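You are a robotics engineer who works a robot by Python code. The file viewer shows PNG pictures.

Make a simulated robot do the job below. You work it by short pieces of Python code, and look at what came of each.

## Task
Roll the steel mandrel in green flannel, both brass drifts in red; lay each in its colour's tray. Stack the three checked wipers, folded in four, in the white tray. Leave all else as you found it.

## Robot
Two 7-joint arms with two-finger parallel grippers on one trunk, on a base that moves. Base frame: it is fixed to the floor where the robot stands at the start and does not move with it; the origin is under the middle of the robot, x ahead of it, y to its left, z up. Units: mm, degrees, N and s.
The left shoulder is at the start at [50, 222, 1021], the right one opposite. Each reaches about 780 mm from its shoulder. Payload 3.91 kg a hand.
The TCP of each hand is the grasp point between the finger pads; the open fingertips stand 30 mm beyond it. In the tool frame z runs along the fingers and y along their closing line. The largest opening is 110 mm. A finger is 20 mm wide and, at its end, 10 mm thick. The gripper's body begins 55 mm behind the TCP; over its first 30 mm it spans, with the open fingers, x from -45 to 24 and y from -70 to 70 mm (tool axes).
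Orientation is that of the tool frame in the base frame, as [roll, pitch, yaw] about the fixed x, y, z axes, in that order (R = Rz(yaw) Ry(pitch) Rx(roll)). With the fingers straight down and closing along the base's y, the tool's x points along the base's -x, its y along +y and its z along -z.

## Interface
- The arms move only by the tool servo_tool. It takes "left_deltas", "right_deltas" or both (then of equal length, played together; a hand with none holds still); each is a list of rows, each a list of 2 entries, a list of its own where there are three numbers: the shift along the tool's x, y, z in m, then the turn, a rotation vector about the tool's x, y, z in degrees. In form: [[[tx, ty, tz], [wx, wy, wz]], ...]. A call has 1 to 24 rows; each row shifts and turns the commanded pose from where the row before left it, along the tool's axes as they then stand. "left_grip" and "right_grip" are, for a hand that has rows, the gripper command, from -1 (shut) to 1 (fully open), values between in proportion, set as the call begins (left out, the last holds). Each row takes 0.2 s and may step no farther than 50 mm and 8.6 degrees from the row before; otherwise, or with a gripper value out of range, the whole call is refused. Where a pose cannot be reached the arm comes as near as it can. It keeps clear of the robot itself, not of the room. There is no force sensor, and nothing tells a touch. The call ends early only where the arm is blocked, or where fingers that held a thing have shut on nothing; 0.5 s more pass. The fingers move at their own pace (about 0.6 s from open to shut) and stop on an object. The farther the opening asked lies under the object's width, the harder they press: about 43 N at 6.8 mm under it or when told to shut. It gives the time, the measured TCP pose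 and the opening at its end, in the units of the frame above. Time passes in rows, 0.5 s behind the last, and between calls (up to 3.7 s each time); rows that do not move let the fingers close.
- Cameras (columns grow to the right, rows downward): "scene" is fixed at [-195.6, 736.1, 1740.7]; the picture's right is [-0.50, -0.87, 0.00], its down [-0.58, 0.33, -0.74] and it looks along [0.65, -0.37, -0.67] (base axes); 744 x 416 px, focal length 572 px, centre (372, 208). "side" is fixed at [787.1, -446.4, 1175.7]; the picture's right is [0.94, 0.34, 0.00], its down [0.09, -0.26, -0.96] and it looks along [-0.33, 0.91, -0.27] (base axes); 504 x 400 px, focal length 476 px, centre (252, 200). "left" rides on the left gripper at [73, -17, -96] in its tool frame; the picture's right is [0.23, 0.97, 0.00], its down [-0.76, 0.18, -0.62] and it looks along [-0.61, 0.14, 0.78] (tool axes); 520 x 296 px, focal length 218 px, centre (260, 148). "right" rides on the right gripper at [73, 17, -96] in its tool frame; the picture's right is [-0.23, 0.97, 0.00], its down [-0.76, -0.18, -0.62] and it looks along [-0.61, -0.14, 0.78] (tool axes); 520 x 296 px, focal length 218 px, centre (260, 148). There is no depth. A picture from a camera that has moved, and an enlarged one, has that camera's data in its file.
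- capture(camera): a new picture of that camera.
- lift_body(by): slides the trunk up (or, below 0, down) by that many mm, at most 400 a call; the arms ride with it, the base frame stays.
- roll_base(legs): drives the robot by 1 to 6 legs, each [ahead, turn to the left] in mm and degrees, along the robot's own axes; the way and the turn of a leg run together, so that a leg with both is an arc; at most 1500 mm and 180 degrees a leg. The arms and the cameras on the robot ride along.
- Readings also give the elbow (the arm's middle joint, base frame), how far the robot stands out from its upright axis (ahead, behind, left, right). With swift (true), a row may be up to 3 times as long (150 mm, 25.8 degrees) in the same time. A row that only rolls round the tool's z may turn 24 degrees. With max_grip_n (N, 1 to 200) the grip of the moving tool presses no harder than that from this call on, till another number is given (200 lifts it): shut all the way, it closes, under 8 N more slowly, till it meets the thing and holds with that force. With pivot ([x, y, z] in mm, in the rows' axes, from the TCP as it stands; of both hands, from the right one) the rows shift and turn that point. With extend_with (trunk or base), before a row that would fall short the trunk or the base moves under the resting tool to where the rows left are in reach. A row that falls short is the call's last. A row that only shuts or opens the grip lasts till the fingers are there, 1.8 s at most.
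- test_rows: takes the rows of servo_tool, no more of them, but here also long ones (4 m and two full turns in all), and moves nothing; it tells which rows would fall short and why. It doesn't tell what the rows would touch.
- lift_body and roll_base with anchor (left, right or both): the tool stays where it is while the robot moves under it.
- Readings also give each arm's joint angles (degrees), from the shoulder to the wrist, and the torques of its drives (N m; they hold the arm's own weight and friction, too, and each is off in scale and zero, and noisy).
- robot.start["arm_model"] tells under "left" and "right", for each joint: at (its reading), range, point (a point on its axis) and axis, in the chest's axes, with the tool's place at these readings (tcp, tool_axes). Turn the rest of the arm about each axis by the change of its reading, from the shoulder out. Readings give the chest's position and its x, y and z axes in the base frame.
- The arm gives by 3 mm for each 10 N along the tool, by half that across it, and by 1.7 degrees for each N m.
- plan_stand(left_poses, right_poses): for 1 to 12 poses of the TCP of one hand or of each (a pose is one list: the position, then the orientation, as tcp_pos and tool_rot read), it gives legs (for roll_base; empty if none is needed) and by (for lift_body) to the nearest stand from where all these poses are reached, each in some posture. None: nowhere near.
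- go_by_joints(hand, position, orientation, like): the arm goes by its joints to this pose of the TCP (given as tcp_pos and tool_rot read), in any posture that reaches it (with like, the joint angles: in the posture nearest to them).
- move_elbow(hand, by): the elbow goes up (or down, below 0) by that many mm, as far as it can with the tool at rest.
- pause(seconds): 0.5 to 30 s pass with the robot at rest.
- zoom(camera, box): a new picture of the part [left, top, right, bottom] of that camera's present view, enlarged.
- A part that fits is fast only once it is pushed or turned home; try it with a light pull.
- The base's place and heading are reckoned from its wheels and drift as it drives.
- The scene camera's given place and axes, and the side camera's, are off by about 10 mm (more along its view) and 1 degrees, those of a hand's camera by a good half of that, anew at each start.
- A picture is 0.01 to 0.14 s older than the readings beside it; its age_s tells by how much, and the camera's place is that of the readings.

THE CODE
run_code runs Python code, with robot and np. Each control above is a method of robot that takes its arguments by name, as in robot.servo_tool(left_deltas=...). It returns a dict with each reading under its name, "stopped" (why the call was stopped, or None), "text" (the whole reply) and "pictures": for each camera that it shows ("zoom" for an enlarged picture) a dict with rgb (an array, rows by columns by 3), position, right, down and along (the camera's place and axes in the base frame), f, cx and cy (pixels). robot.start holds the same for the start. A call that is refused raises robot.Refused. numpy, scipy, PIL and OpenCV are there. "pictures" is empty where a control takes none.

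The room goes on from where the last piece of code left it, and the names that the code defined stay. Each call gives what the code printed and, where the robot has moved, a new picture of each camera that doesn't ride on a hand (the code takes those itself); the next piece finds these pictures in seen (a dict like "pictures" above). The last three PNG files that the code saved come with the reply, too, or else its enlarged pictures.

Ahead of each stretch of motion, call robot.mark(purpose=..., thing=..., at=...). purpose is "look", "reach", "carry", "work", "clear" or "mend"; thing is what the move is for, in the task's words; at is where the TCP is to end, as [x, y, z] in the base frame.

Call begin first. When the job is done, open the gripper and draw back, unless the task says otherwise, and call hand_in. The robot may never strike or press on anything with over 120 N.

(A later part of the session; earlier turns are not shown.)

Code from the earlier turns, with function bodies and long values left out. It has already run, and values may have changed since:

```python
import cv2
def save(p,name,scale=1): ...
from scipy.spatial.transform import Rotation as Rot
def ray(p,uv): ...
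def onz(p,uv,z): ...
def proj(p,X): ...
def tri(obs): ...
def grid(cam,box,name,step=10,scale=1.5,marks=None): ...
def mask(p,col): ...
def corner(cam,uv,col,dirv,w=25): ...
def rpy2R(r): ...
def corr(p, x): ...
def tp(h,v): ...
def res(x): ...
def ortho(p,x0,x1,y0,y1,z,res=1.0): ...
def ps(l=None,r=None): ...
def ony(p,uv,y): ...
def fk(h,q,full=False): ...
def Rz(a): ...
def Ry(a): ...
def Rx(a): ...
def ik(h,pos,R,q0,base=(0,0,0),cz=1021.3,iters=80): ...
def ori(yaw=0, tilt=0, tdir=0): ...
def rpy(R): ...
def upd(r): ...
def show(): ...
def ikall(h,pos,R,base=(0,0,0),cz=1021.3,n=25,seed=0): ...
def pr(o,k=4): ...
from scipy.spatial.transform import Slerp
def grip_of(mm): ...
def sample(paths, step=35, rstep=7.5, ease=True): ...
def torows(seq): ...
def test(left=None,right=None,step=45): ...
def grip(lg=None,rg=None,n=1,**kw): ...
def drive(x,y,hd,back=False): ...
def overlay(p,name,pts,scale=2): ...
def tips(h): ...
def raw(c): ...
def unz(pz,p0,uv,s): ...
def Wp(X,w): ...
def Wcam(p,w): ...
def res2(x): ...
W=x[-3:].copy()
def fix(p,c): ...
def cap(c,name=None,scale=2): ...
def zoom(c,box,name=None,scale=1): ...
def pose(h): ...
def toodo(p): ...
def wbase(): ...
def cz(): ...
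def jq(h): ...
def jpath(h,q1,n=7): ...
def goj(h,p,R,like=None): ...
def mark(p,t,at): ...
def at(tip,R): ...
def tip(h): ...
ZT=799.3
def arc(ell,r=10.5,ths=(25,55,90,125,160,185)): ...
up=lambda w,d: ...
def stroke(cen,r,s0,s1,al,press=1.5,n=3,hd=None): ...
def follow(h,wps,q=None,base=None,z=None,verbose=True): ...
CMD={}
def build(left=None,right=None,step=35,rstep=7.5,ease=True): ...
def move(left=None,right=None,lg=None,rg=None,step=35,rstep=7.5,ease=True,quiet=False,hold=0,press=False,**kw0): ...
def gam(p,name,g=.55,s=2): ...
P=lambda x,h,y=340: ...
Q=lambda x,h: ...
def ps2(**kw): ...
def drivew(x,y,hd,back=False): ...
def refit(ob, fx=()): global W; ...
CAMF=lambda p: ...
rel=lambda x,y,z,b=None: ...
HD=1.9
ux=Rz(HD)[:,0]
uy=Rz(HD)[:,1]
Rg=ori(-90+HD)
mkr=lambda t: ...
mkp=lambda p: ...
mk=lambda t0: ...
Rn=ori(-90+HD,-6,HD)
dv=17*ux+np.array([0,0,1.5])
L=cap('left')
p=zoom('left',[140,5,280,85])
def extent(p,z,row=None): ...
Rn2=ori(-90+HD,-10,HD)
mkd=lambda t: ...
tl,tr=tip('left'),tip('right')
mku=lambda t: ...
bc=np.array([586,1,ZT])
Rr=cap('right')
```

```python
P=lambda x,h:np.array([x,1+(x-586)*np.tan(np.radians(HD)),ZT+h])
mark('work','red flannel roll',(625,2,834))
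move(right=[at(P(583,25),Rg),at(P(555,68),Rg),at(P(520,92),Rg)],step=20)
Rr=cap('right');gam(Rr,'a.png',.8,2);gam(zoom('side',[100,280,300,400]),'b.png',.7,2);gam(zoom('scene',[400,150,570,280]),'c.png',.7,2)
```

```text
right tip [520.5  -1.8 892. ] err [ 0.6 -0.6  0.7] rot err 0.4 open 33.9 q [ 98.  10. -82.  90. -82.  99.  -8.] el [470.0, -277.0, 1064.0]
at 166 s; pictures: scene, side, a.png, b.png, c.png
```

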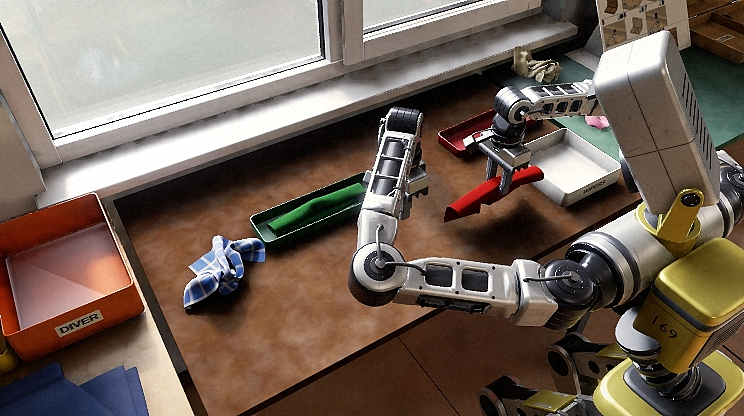

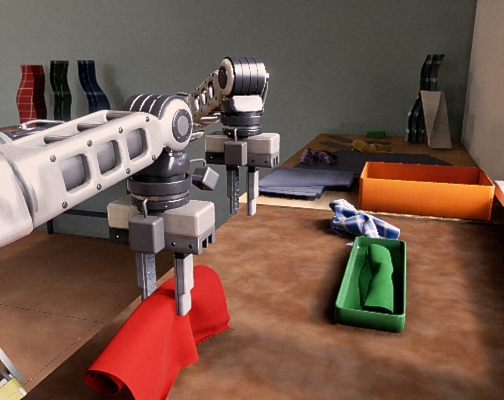

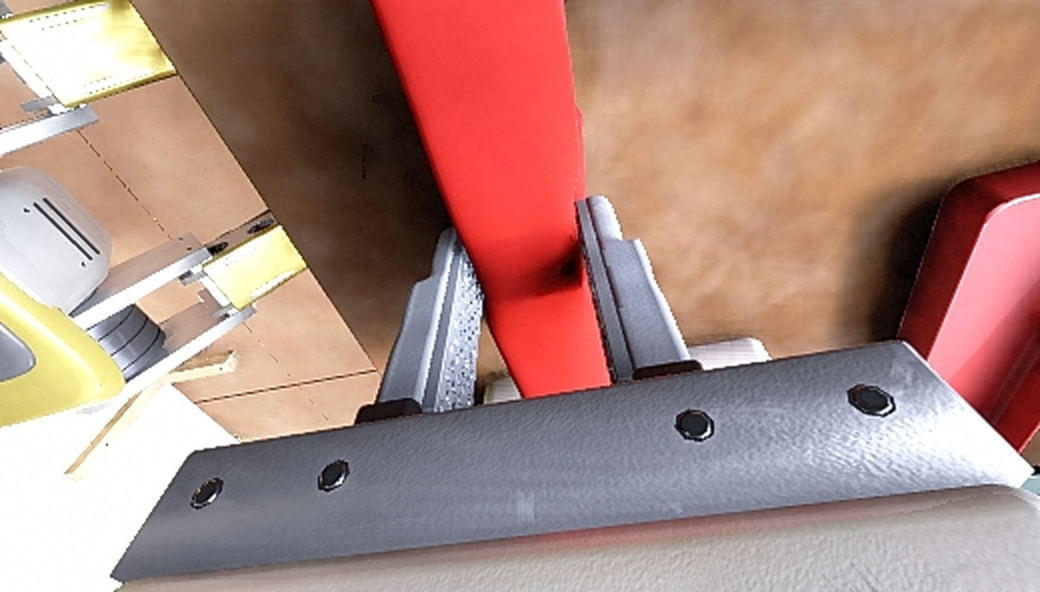

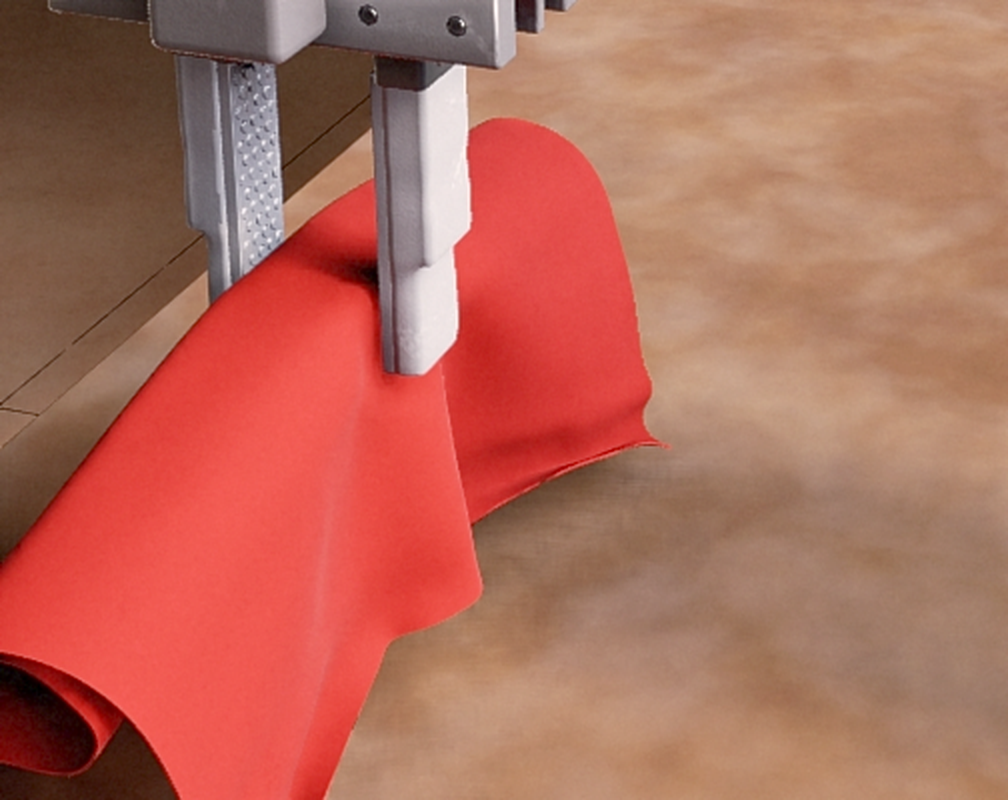

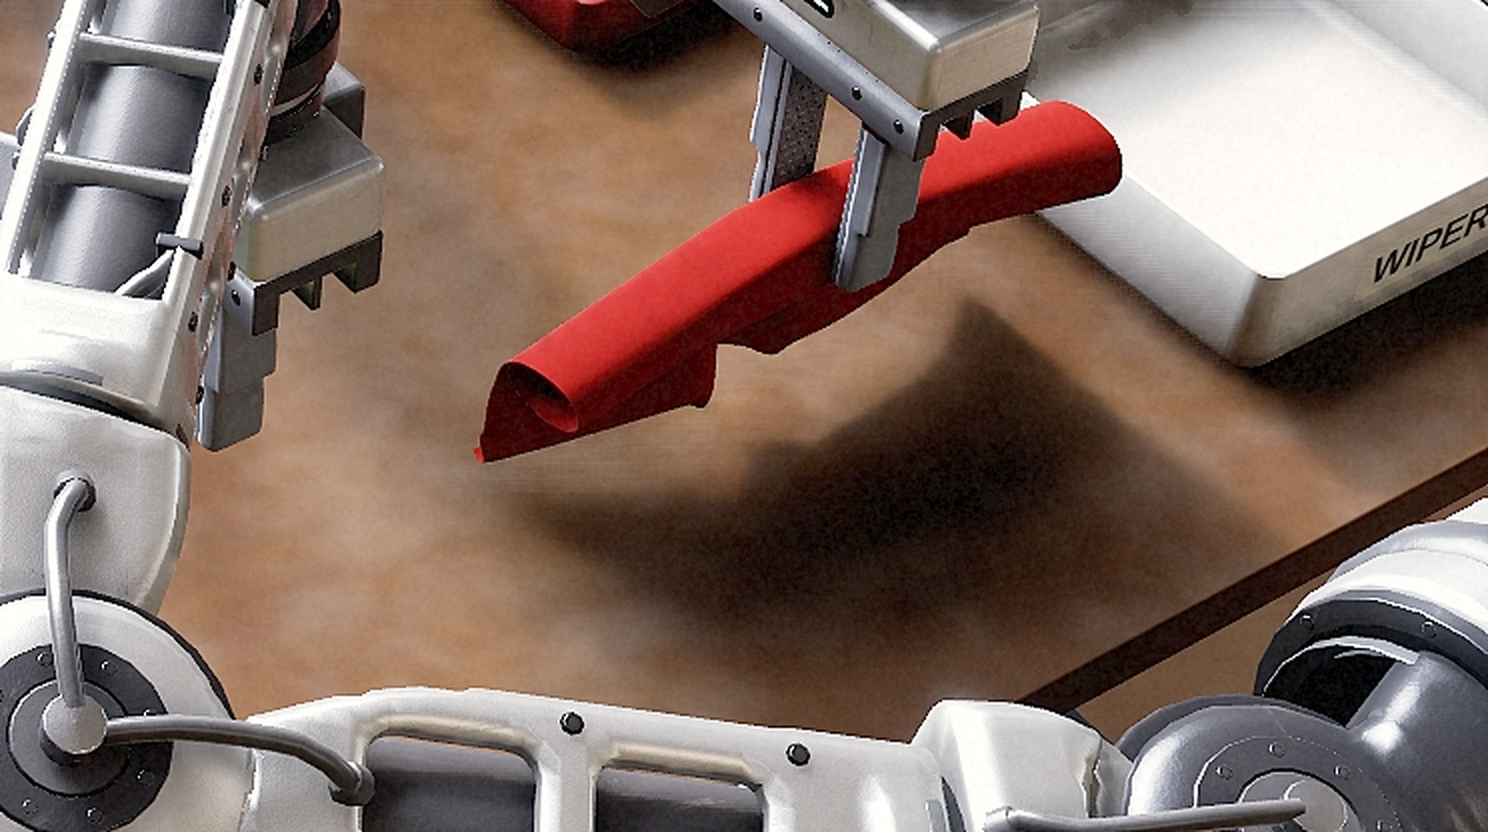

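```python
move(right=[at(P(532,70),Rg),at(P(570,38),Rg),at(P(610,20),Rg),at(P(632,11),Rg),at(P(636,5),Rg)],step=20,press=True)
Rr=cap('right');gam(Rr,'a.png',.8,2);gam(zoom('side',[130,290,330,400]),'b.png',.7,2);gam(zoom('scene',[400,150,570,280]),'c.png',.7,2)
```

```text
right tip [635.4   3.9 807.6] err [-0.7  1.3  3.3] rot err 0.4 open 33.9 q [ 90.   1. -89.  59. -90.  91. -33.] el [473.0, -229.0, 1022.0]
at 168 s; pictures: scene, side, a.png, b.png, c.png
```

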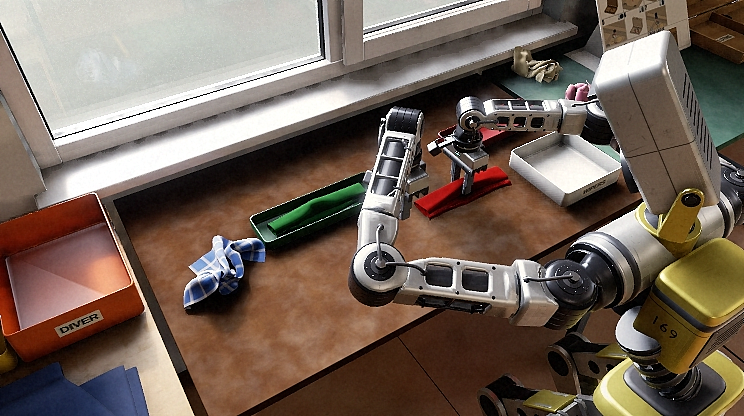

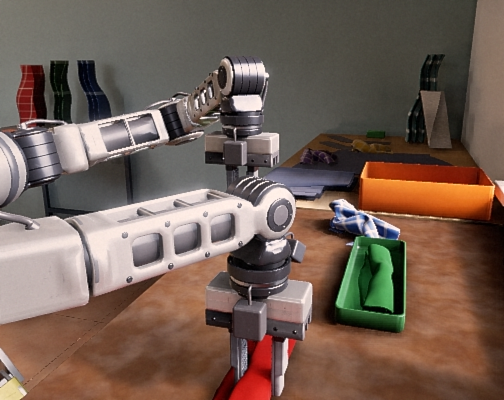

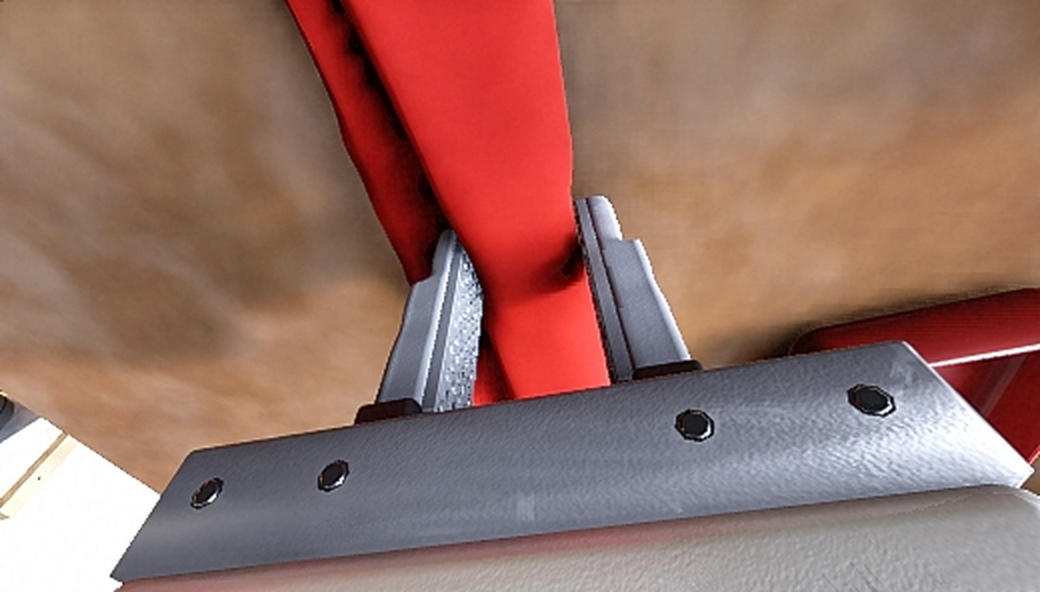

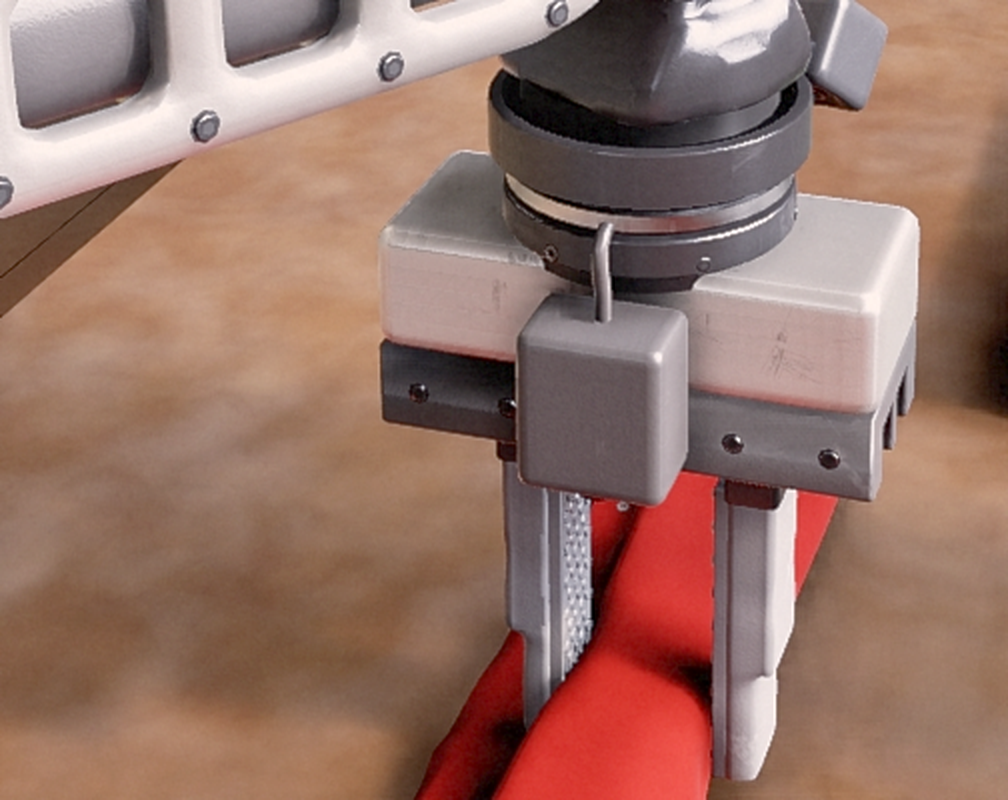

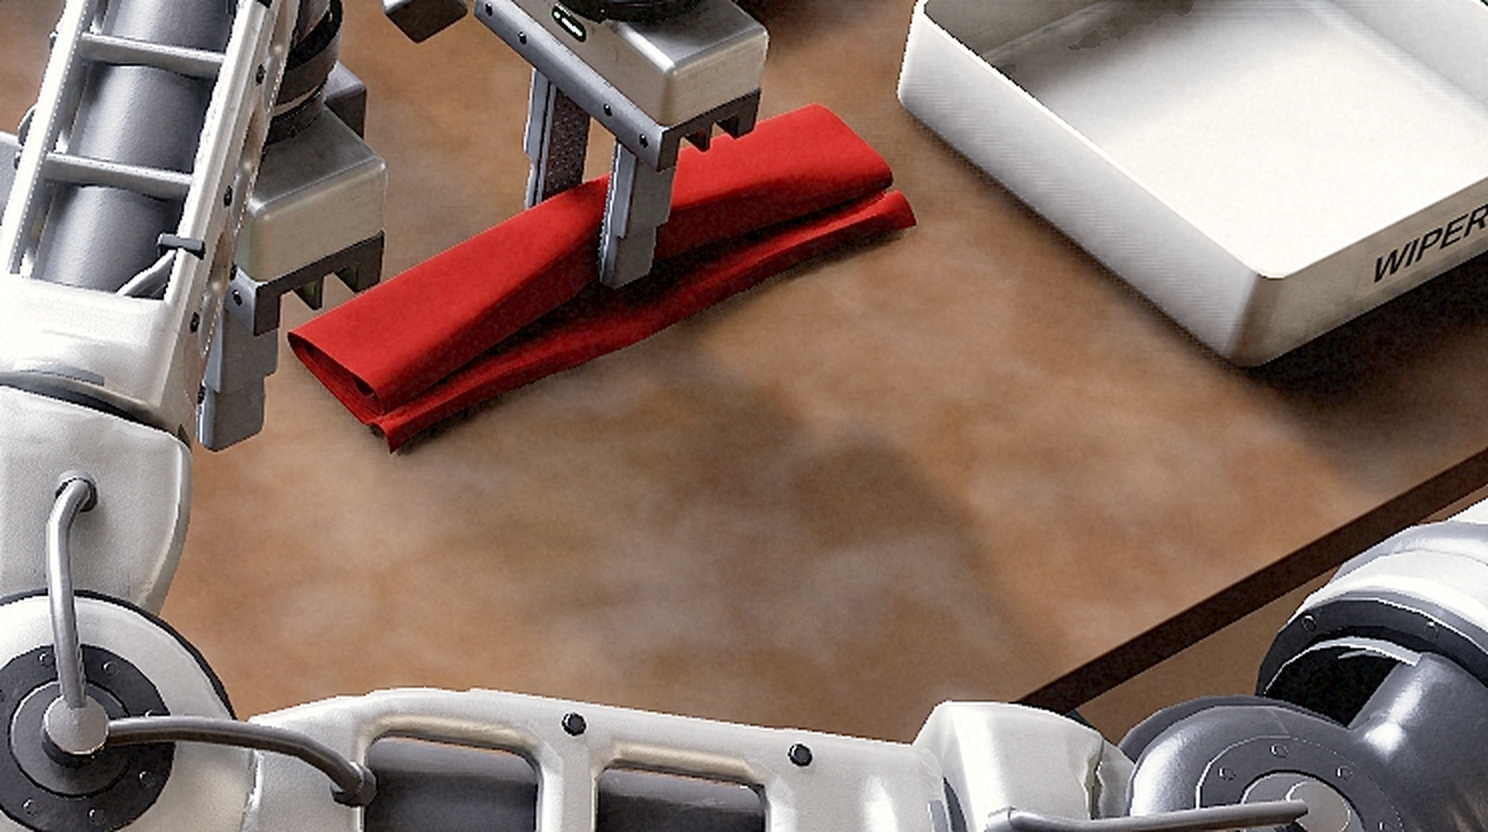

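```python
grip(rg=50,max_grip_n=200)
mark('clear','red flannel roll',P(636,75))
move(right=[at(P(636,44),Rg)],step=20)
Rr=cap('right');ortho(Rr,540,700,-150,60,ZT+12,.3).save('a.png');gam(zoom('side',[160,300,330,400]),'b.png',.7,2);gam(zoom('scene',[400,160,530,240]),'c.png',.6,2)
s1=stroke(P(645,10),9.5,36,2,24,press=1.2,n=3);Rb=s1[0][1]
w=[(P(642,85),Slerp([0,1],Rot.from_matrix([Rg,Rb]))(.5).as_matrix()),(s1[0][0]+[0,0,32],Rb)]+s1
follow('right',w);test(right=w)
```

```text
open 17.8 49.7 None
right tip [635.5   3.7 844.3] err [-0.6  1.1  1. ] rot err 0.4 open 49.7 q [ 94.   1. -87.  58. -88.  94. -33.] el [472.0, -228.0, 1041.0]
   [642.   3. 884.] [  90.   19.  -87.   95. -118.   72.   31.] 0.0 [ 466. -324. 1023.]
   [658.   3. 856.] [  86.   11. -103.   99. -162.   84.  101.] 0.1 [ 471. -284.  997.]
   [658.   3. 824.] [  86.    9. -109.   97. -163.   82.  107.] 0.1 [ 471. -275.  995.]
   [625.   2. 830.] [  87.    9. -108.  104. -163.   88.  108.] 0.1 [ 471. -278.  997.]
   [593.   1. 837.] [  87.    9. -108.  110. -163.   95.  110.] 0.1 [ 471. -277.  996.]
every row is in reach
at 170 s; pictures: scene, side, a.png, b.png, c.png
```

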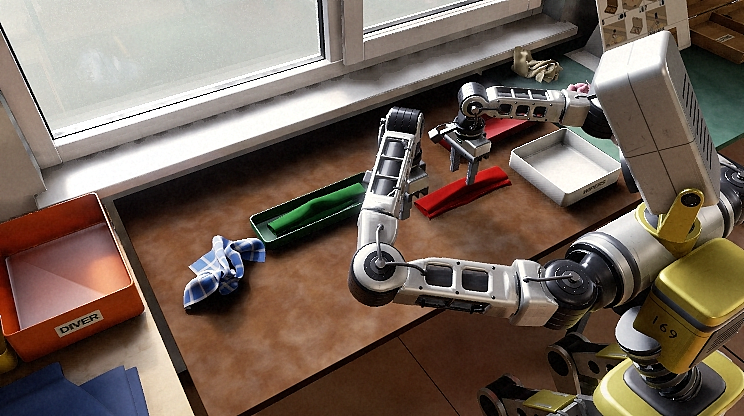

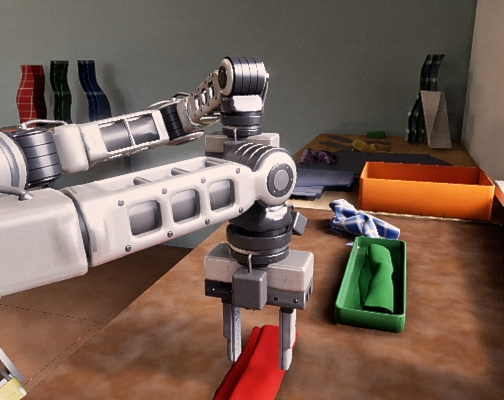

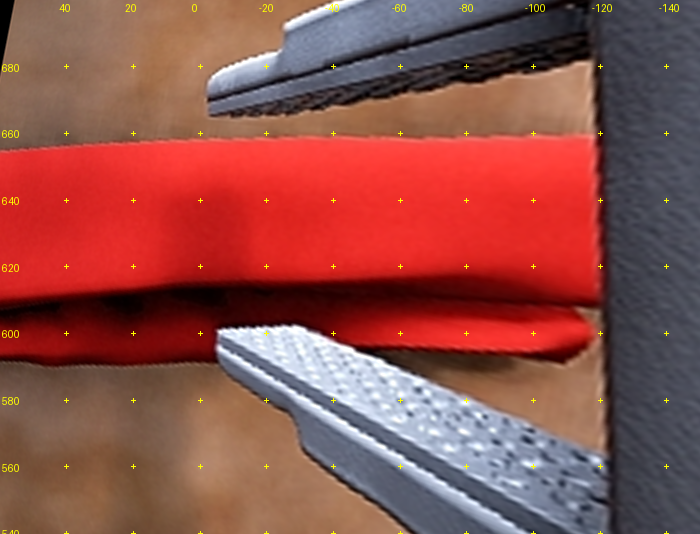

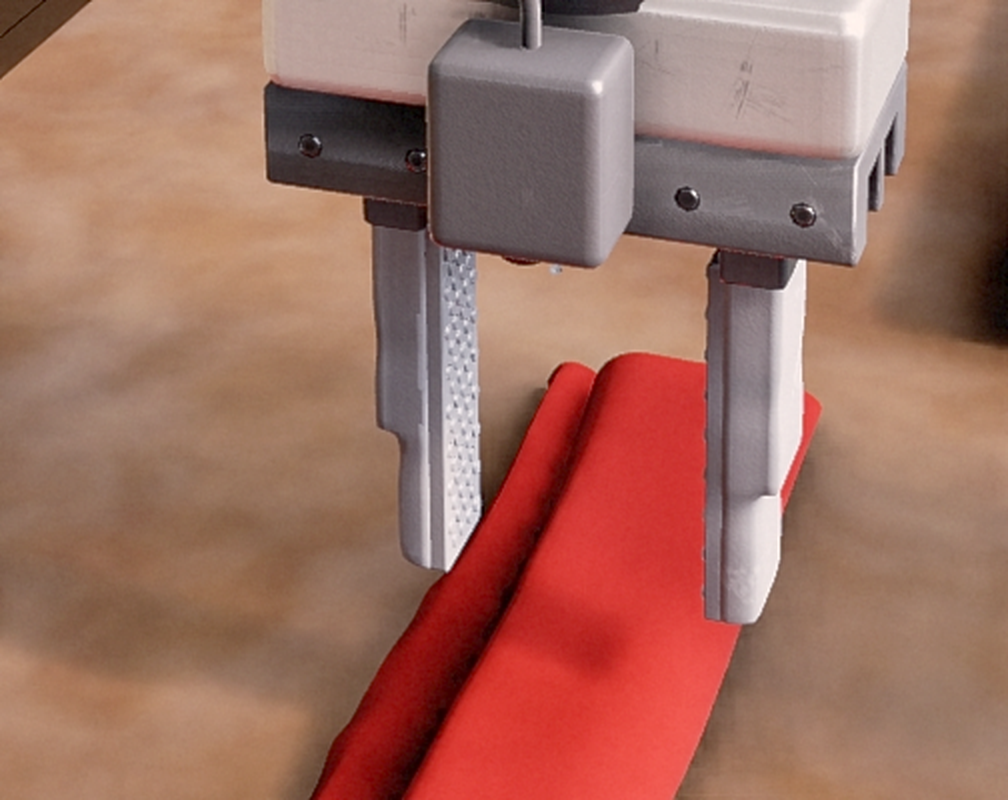

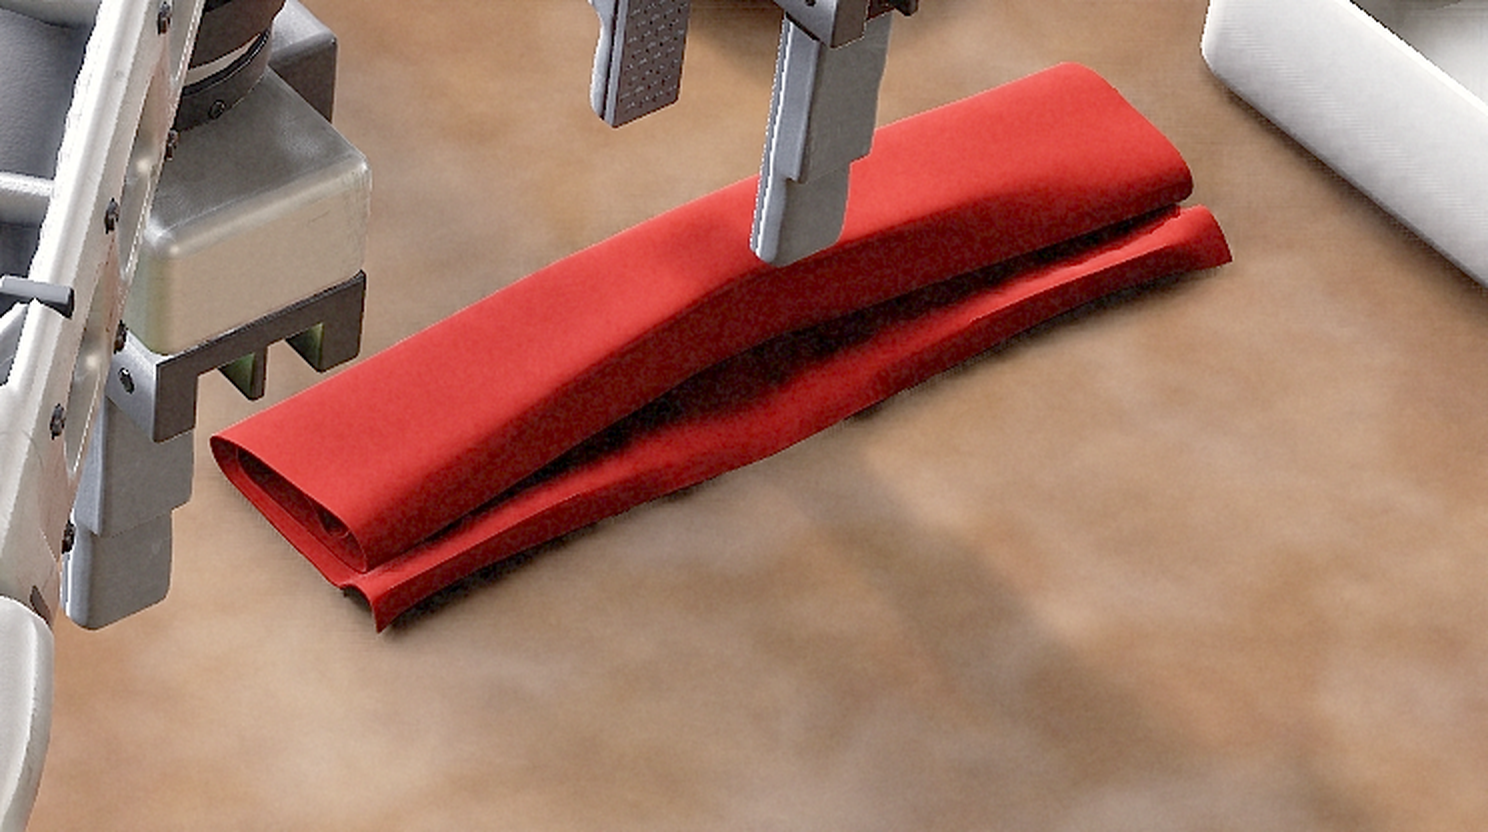

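```python
s1=stroke(P(645.5,10),9.5,35,2,26,press=1.0,n=3);Rb=s1[0][1]
mark('work','red flannel roll',s1[-1][0])
move(right=[(P(642,85),Slerp([0,1],Rot.from_matrix([Rg,Rb]))(.5).as_matrix()),(s1[0][0]+[0,0,32],Rb),(s1[0][0]+[0,0,11],Rb)],rg=56,step=20,rstep=8.3)
move(right=[s1[0]],step=6,press=True)
Rr=cap('right');gam(Rr,'a.png',.8,2);gam(zoom('side',[130,290,330,400]),'b.png',.7,2)
```

```text
right tip [685.2   4.1 821.1] err [ 0.1 -0.2 -0.5] rot err 0.2 open 55.9 q [  84.   10. -103.   97. -163.   83.  101.] el [471.0, -279.0, 985.0]
right tip [685.6   4.2 811.2] err [0.6 0.  0.7] rot err 0.5 open 55.9 q [  87.    9. -108.   96. -160.   81.  106.] el [473.0, -271.0, 1000.0]
at 175 s; pictures: scene, side, a.png, b.png
```

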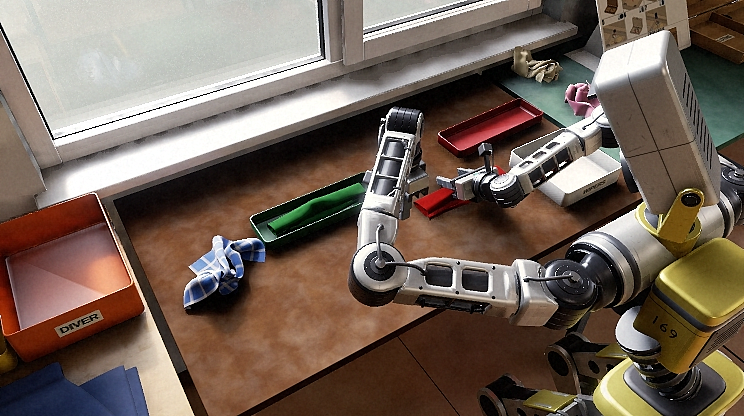

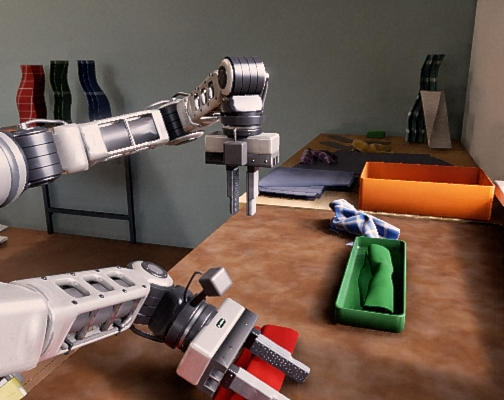

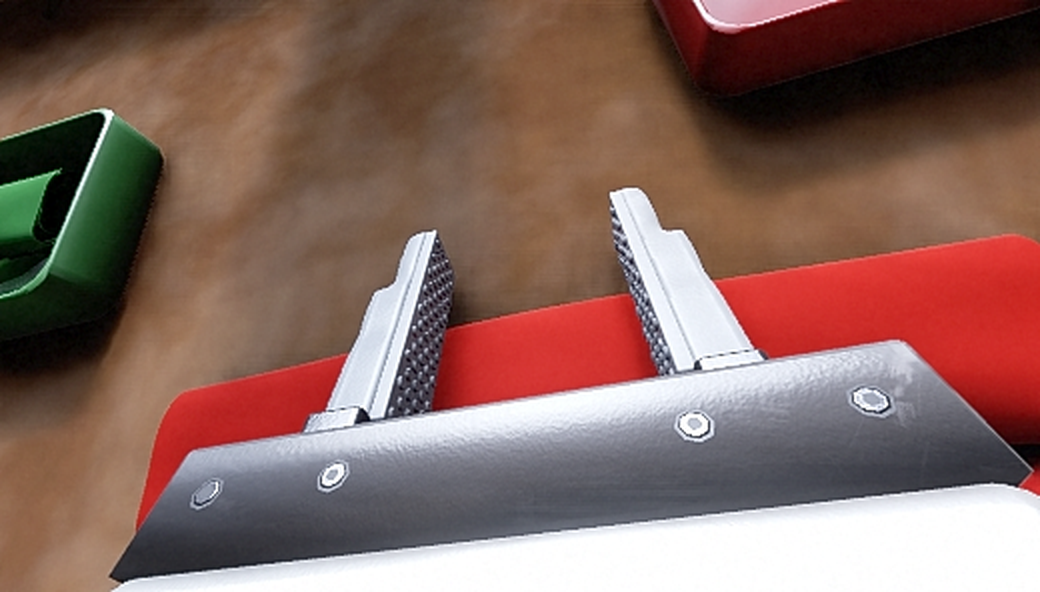

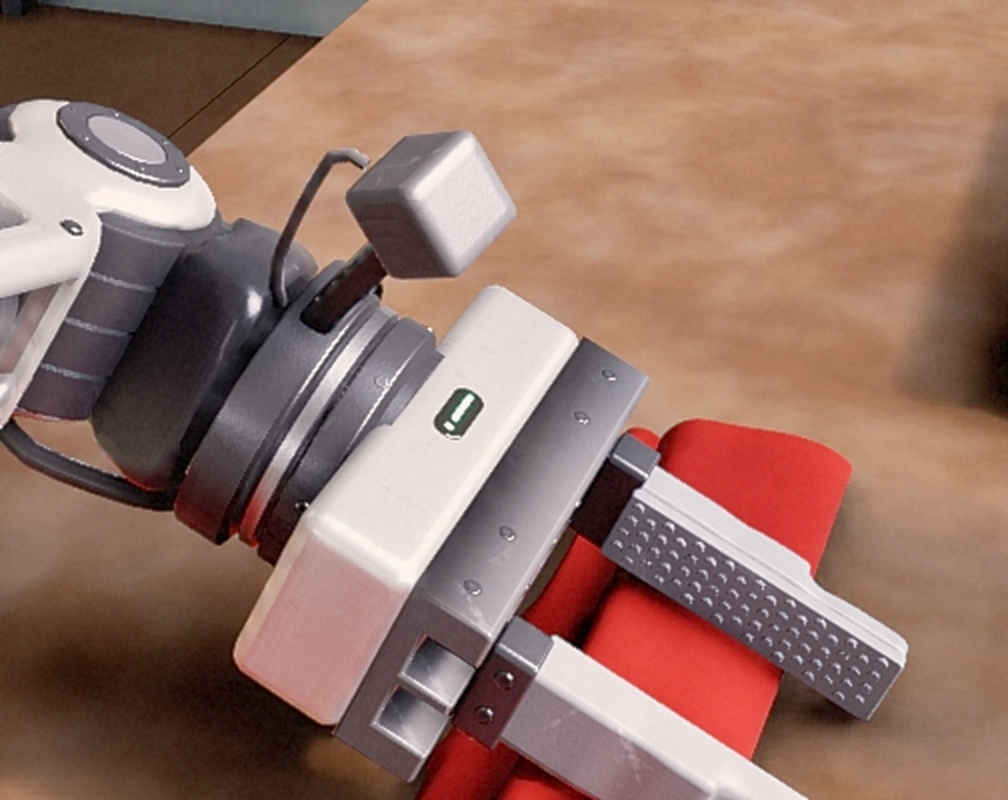

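```python
s1=stroke(P(645.5,10),9.5,35,2,26,press=1.5,n=3)
move(right=s1[1:],step=11,press=True)
Rr=cap('right');gam(Rr,'a.png',.8,2);gam(zoom('side',[130,290,330,400]),'b.png',.7,2);gam(zoom('scene',[400,160,530,240]),'c.png',.6,2)
```

```text
right tip [622.2   2.2 824.9] err [-0.   0.1  0.3] rot err 0.3 open 55.9 q [  94.    7. -113.  110. -155.   91.  116.] el [473.9, -260.9, 1033.0]
at 177 s; pictures: scene, side, a.png, b.png, c.png
```

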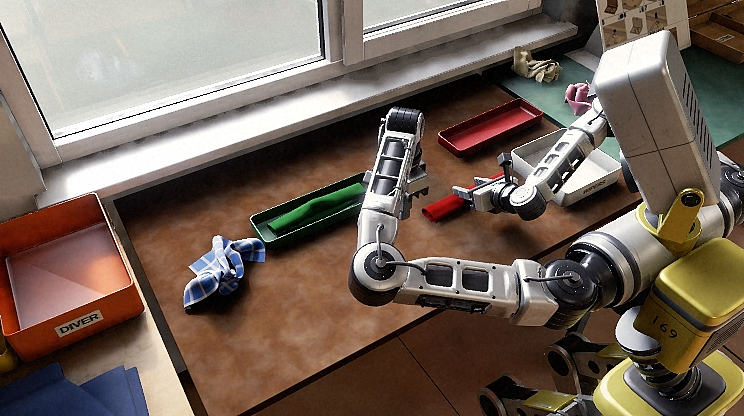

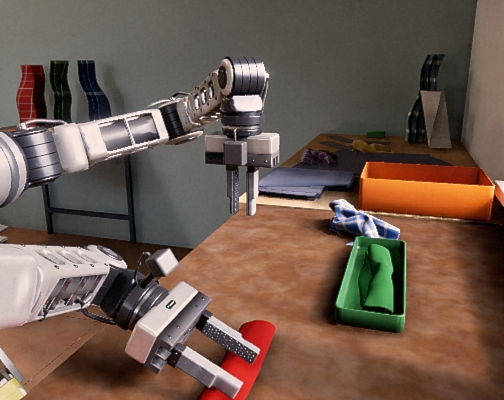

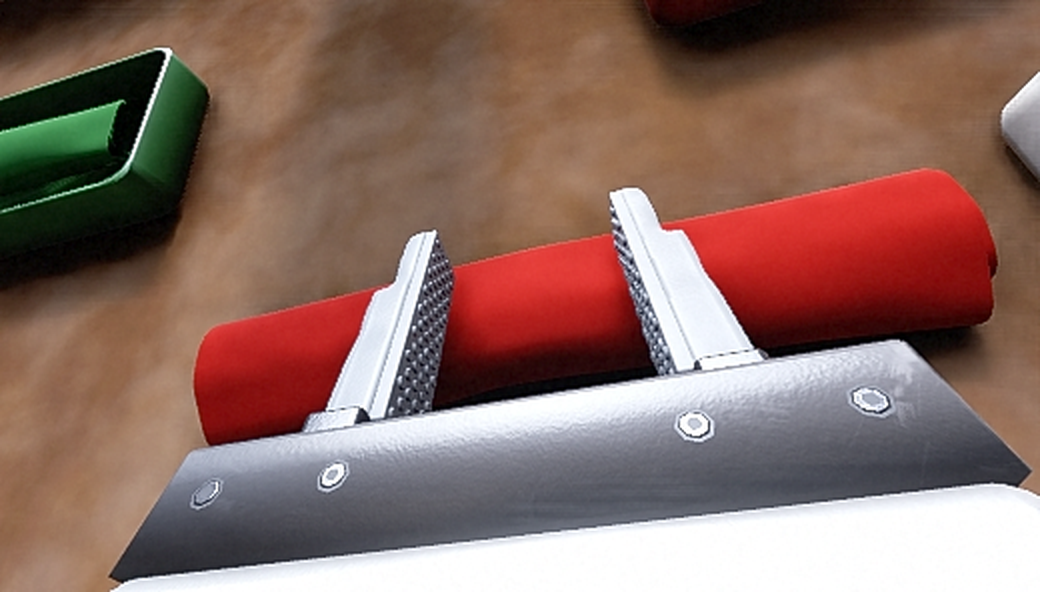

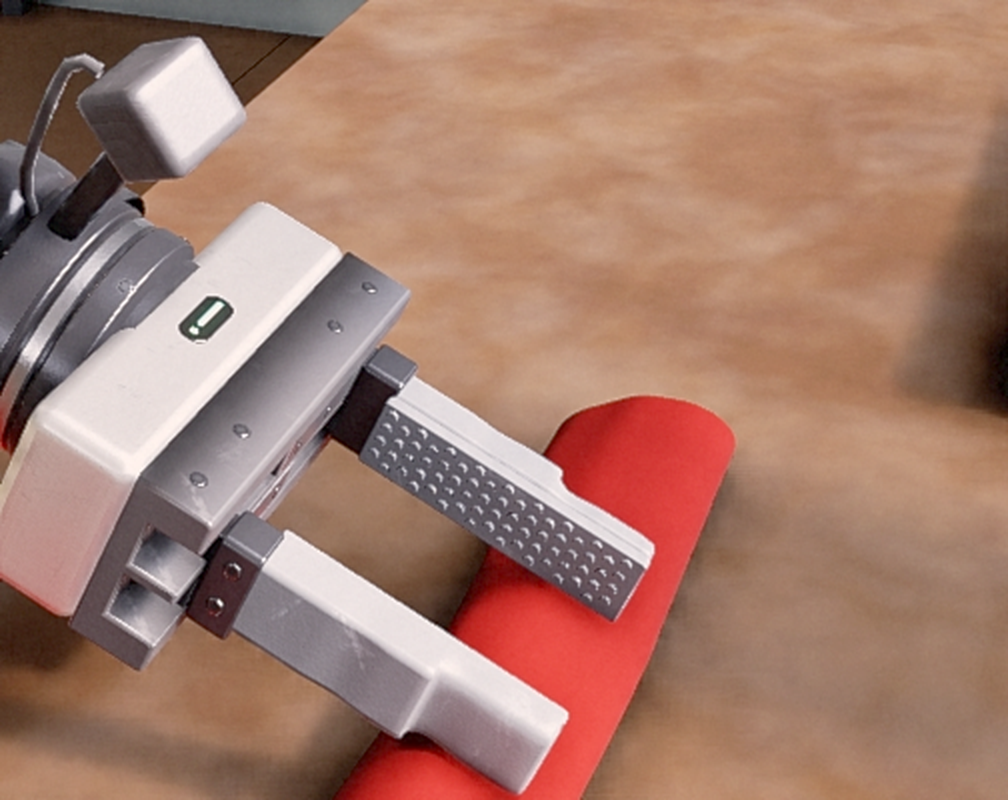

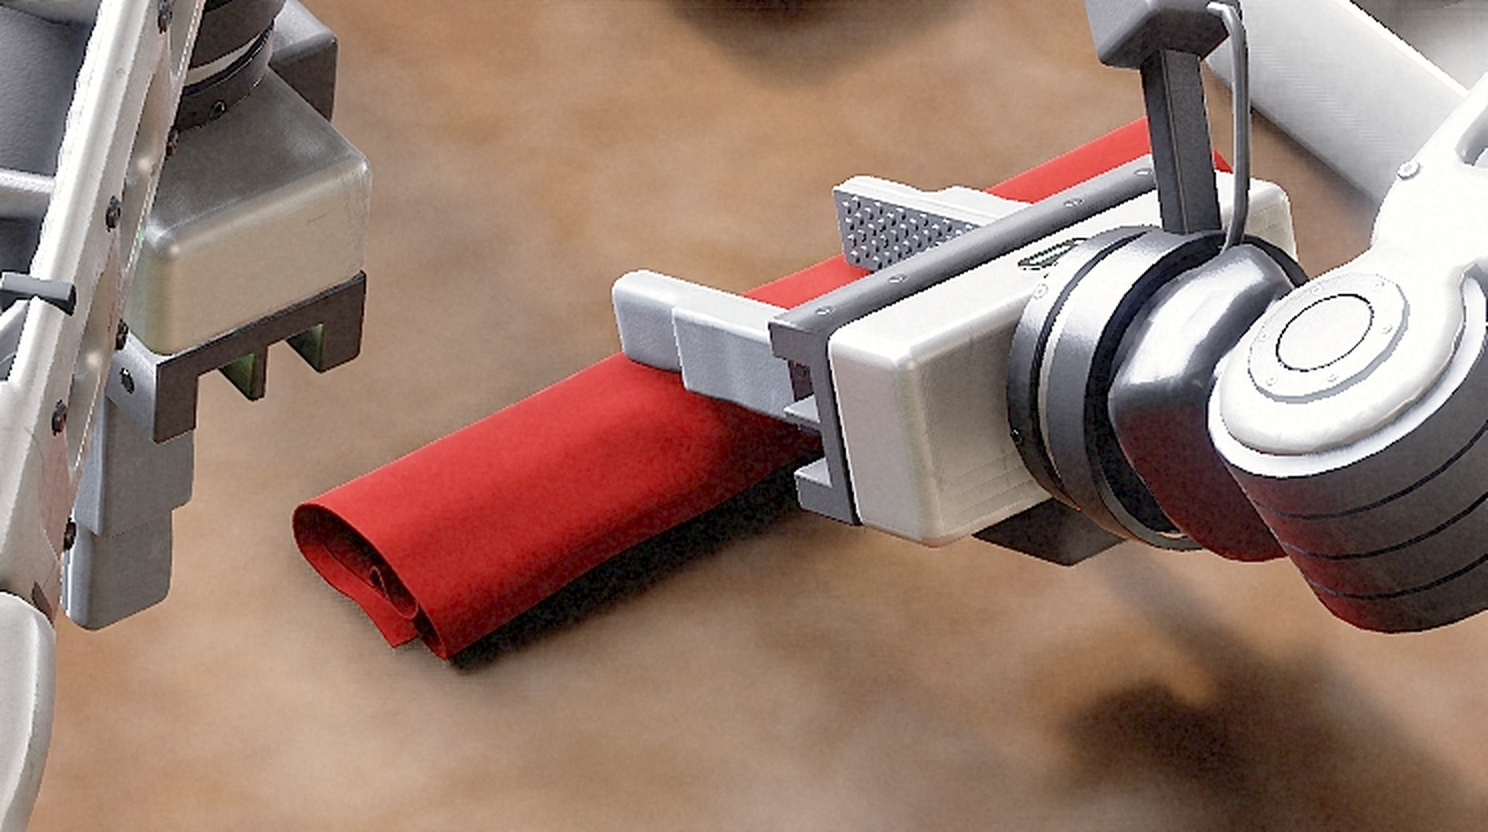

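```python
import inspect
show()
print(CMD)
ps=cap('scene','s.png'); pd=cap('side','d.png')
```

```text
left [521.3 262.8 964.7] [180.    0.1  91.8] open 17.8 q [ 102.4   59.4  -80.   104.   101.8 -108.2  -43.1] el [315.0, 442.0, 1060.0]
right [596.7   5.4 838.1] [-179.8  -63.9    1.4] open 55.9 q [  94.     7.  -113.   109.6 -155.    91.   115.9] el [473.9, -260.9, 1033.0]
base [120.6, -35.4, 2.2] chest [118.1, -33.4, 1020.6] t 176.6 stopped None
{'right': (array([595.3,   1.3, 837.8]), array([[ 0.4,  0. ,  0.9],
       [ 0. , -1. ,  0. ],
       [ 0.9,  0. , -0.4]]))}
at 177 s; pictures: s.png, d.png
```

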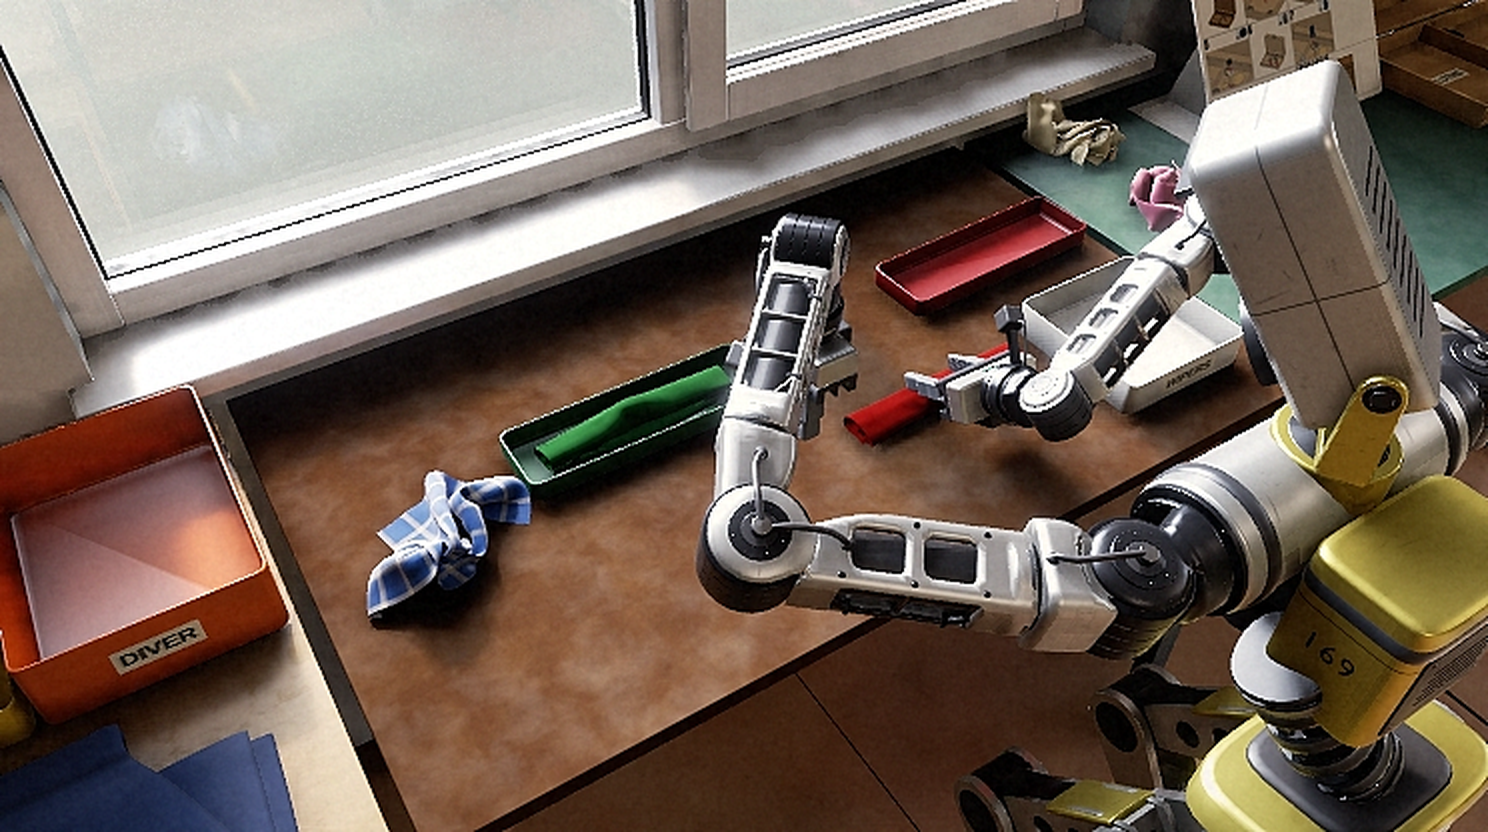

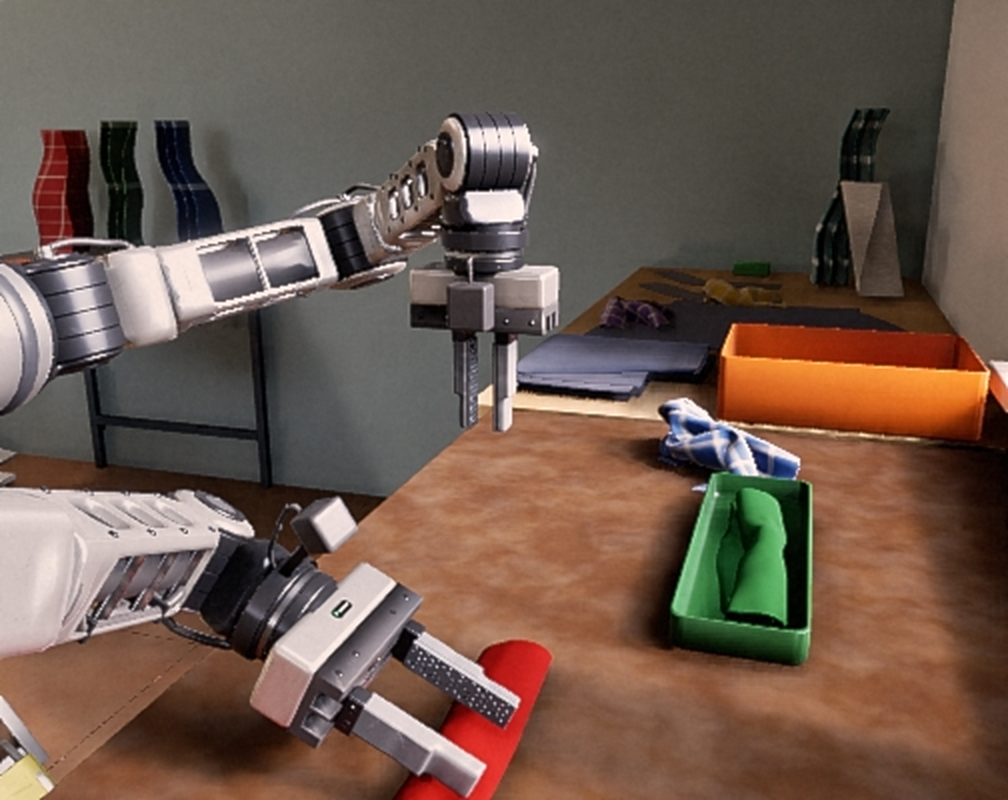

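```python
np.set_printoptions(precision=2,suppress=True)
print(W if not callable(W) else 'fn')
print(Rg,Rb)
bc=np.array([603,2,ZT])
cur=CMD['right'][0]
wps=[(cur+14*Rb[:,0],Rb),(cur+[8,0,42],Slerp([0,1],Rot.from_matrix([Rb,Rg]))(.3).as_matrix()),at(bc+[0,0,50],Rg)]
print(test(right=wps))
print(follow('right',wps))
```

```text
[-1.45 -4.46  0.05]
[[-0.03  1.    0.  ]
 [ 1.    0.03  0.  ]
 [ 0.    0.   -1.  ]] [[ 0.44  0.03  0.9 ]
 [ 0.01 -1.    0.03]
 [ 0.9   0.   -0.44]]
every row is in reach
None
   [601.   2. 850.] [  95.    8. -112.  109. -154.   90.  114.] 0.0 [ 472. -270. 1039.]
   [603.   1. 880.] [ 101.   18. -103.  110. -132.   70.   74.] 0.0 [ 462. -322. 1070.]
   [603.   2. 879.] [ 103.    5. -100.   70.  -75.   86.  -26.] 0.1 [ 466. -252. 1083.]
[ 102.81    4.59 -100.05   69.68  -74.89   86.18  -26.4 ]
at 177 s; pictures: scene, side
```

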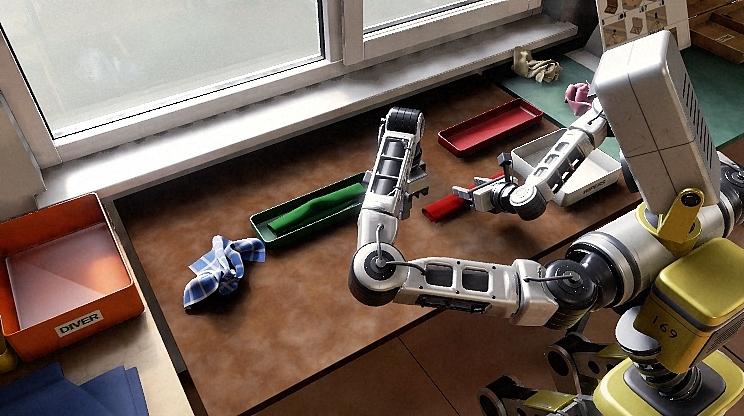

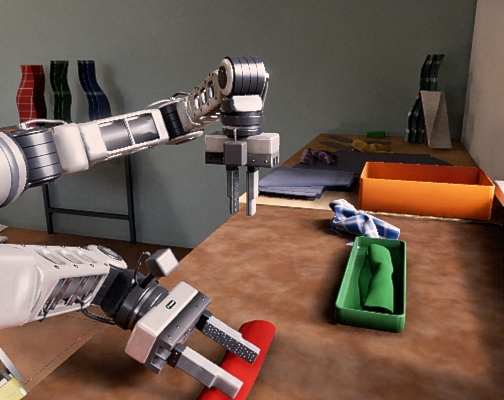

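```python
mark('reach','red roll with both brass drifts',at(bc+[0,0,50],Rg)[0])
move(right=wps,step=20,rstep=8.3,rg=62)
ps=cap('scene'); pd=cap('side'); pr=cap('right','r.png')
from PIL import Image
im=ortho(ps,520,700,-180,180,ZT+12,0.4); im.save('o1.png')
zoom('side',[150,280,330,400],'z.png')
```

```text
right tip [602.18   2.19 849.8 ] err [-0.56  0.25  0.5 ] rot err 0.5 open 61.8 q [ 104.    4. -102.   69.  -72.   85.  -27.] el [466.0, -245.0, 1091.0]
at 180 s; pictures: scene, side, r.png, o1.png, z.png
```

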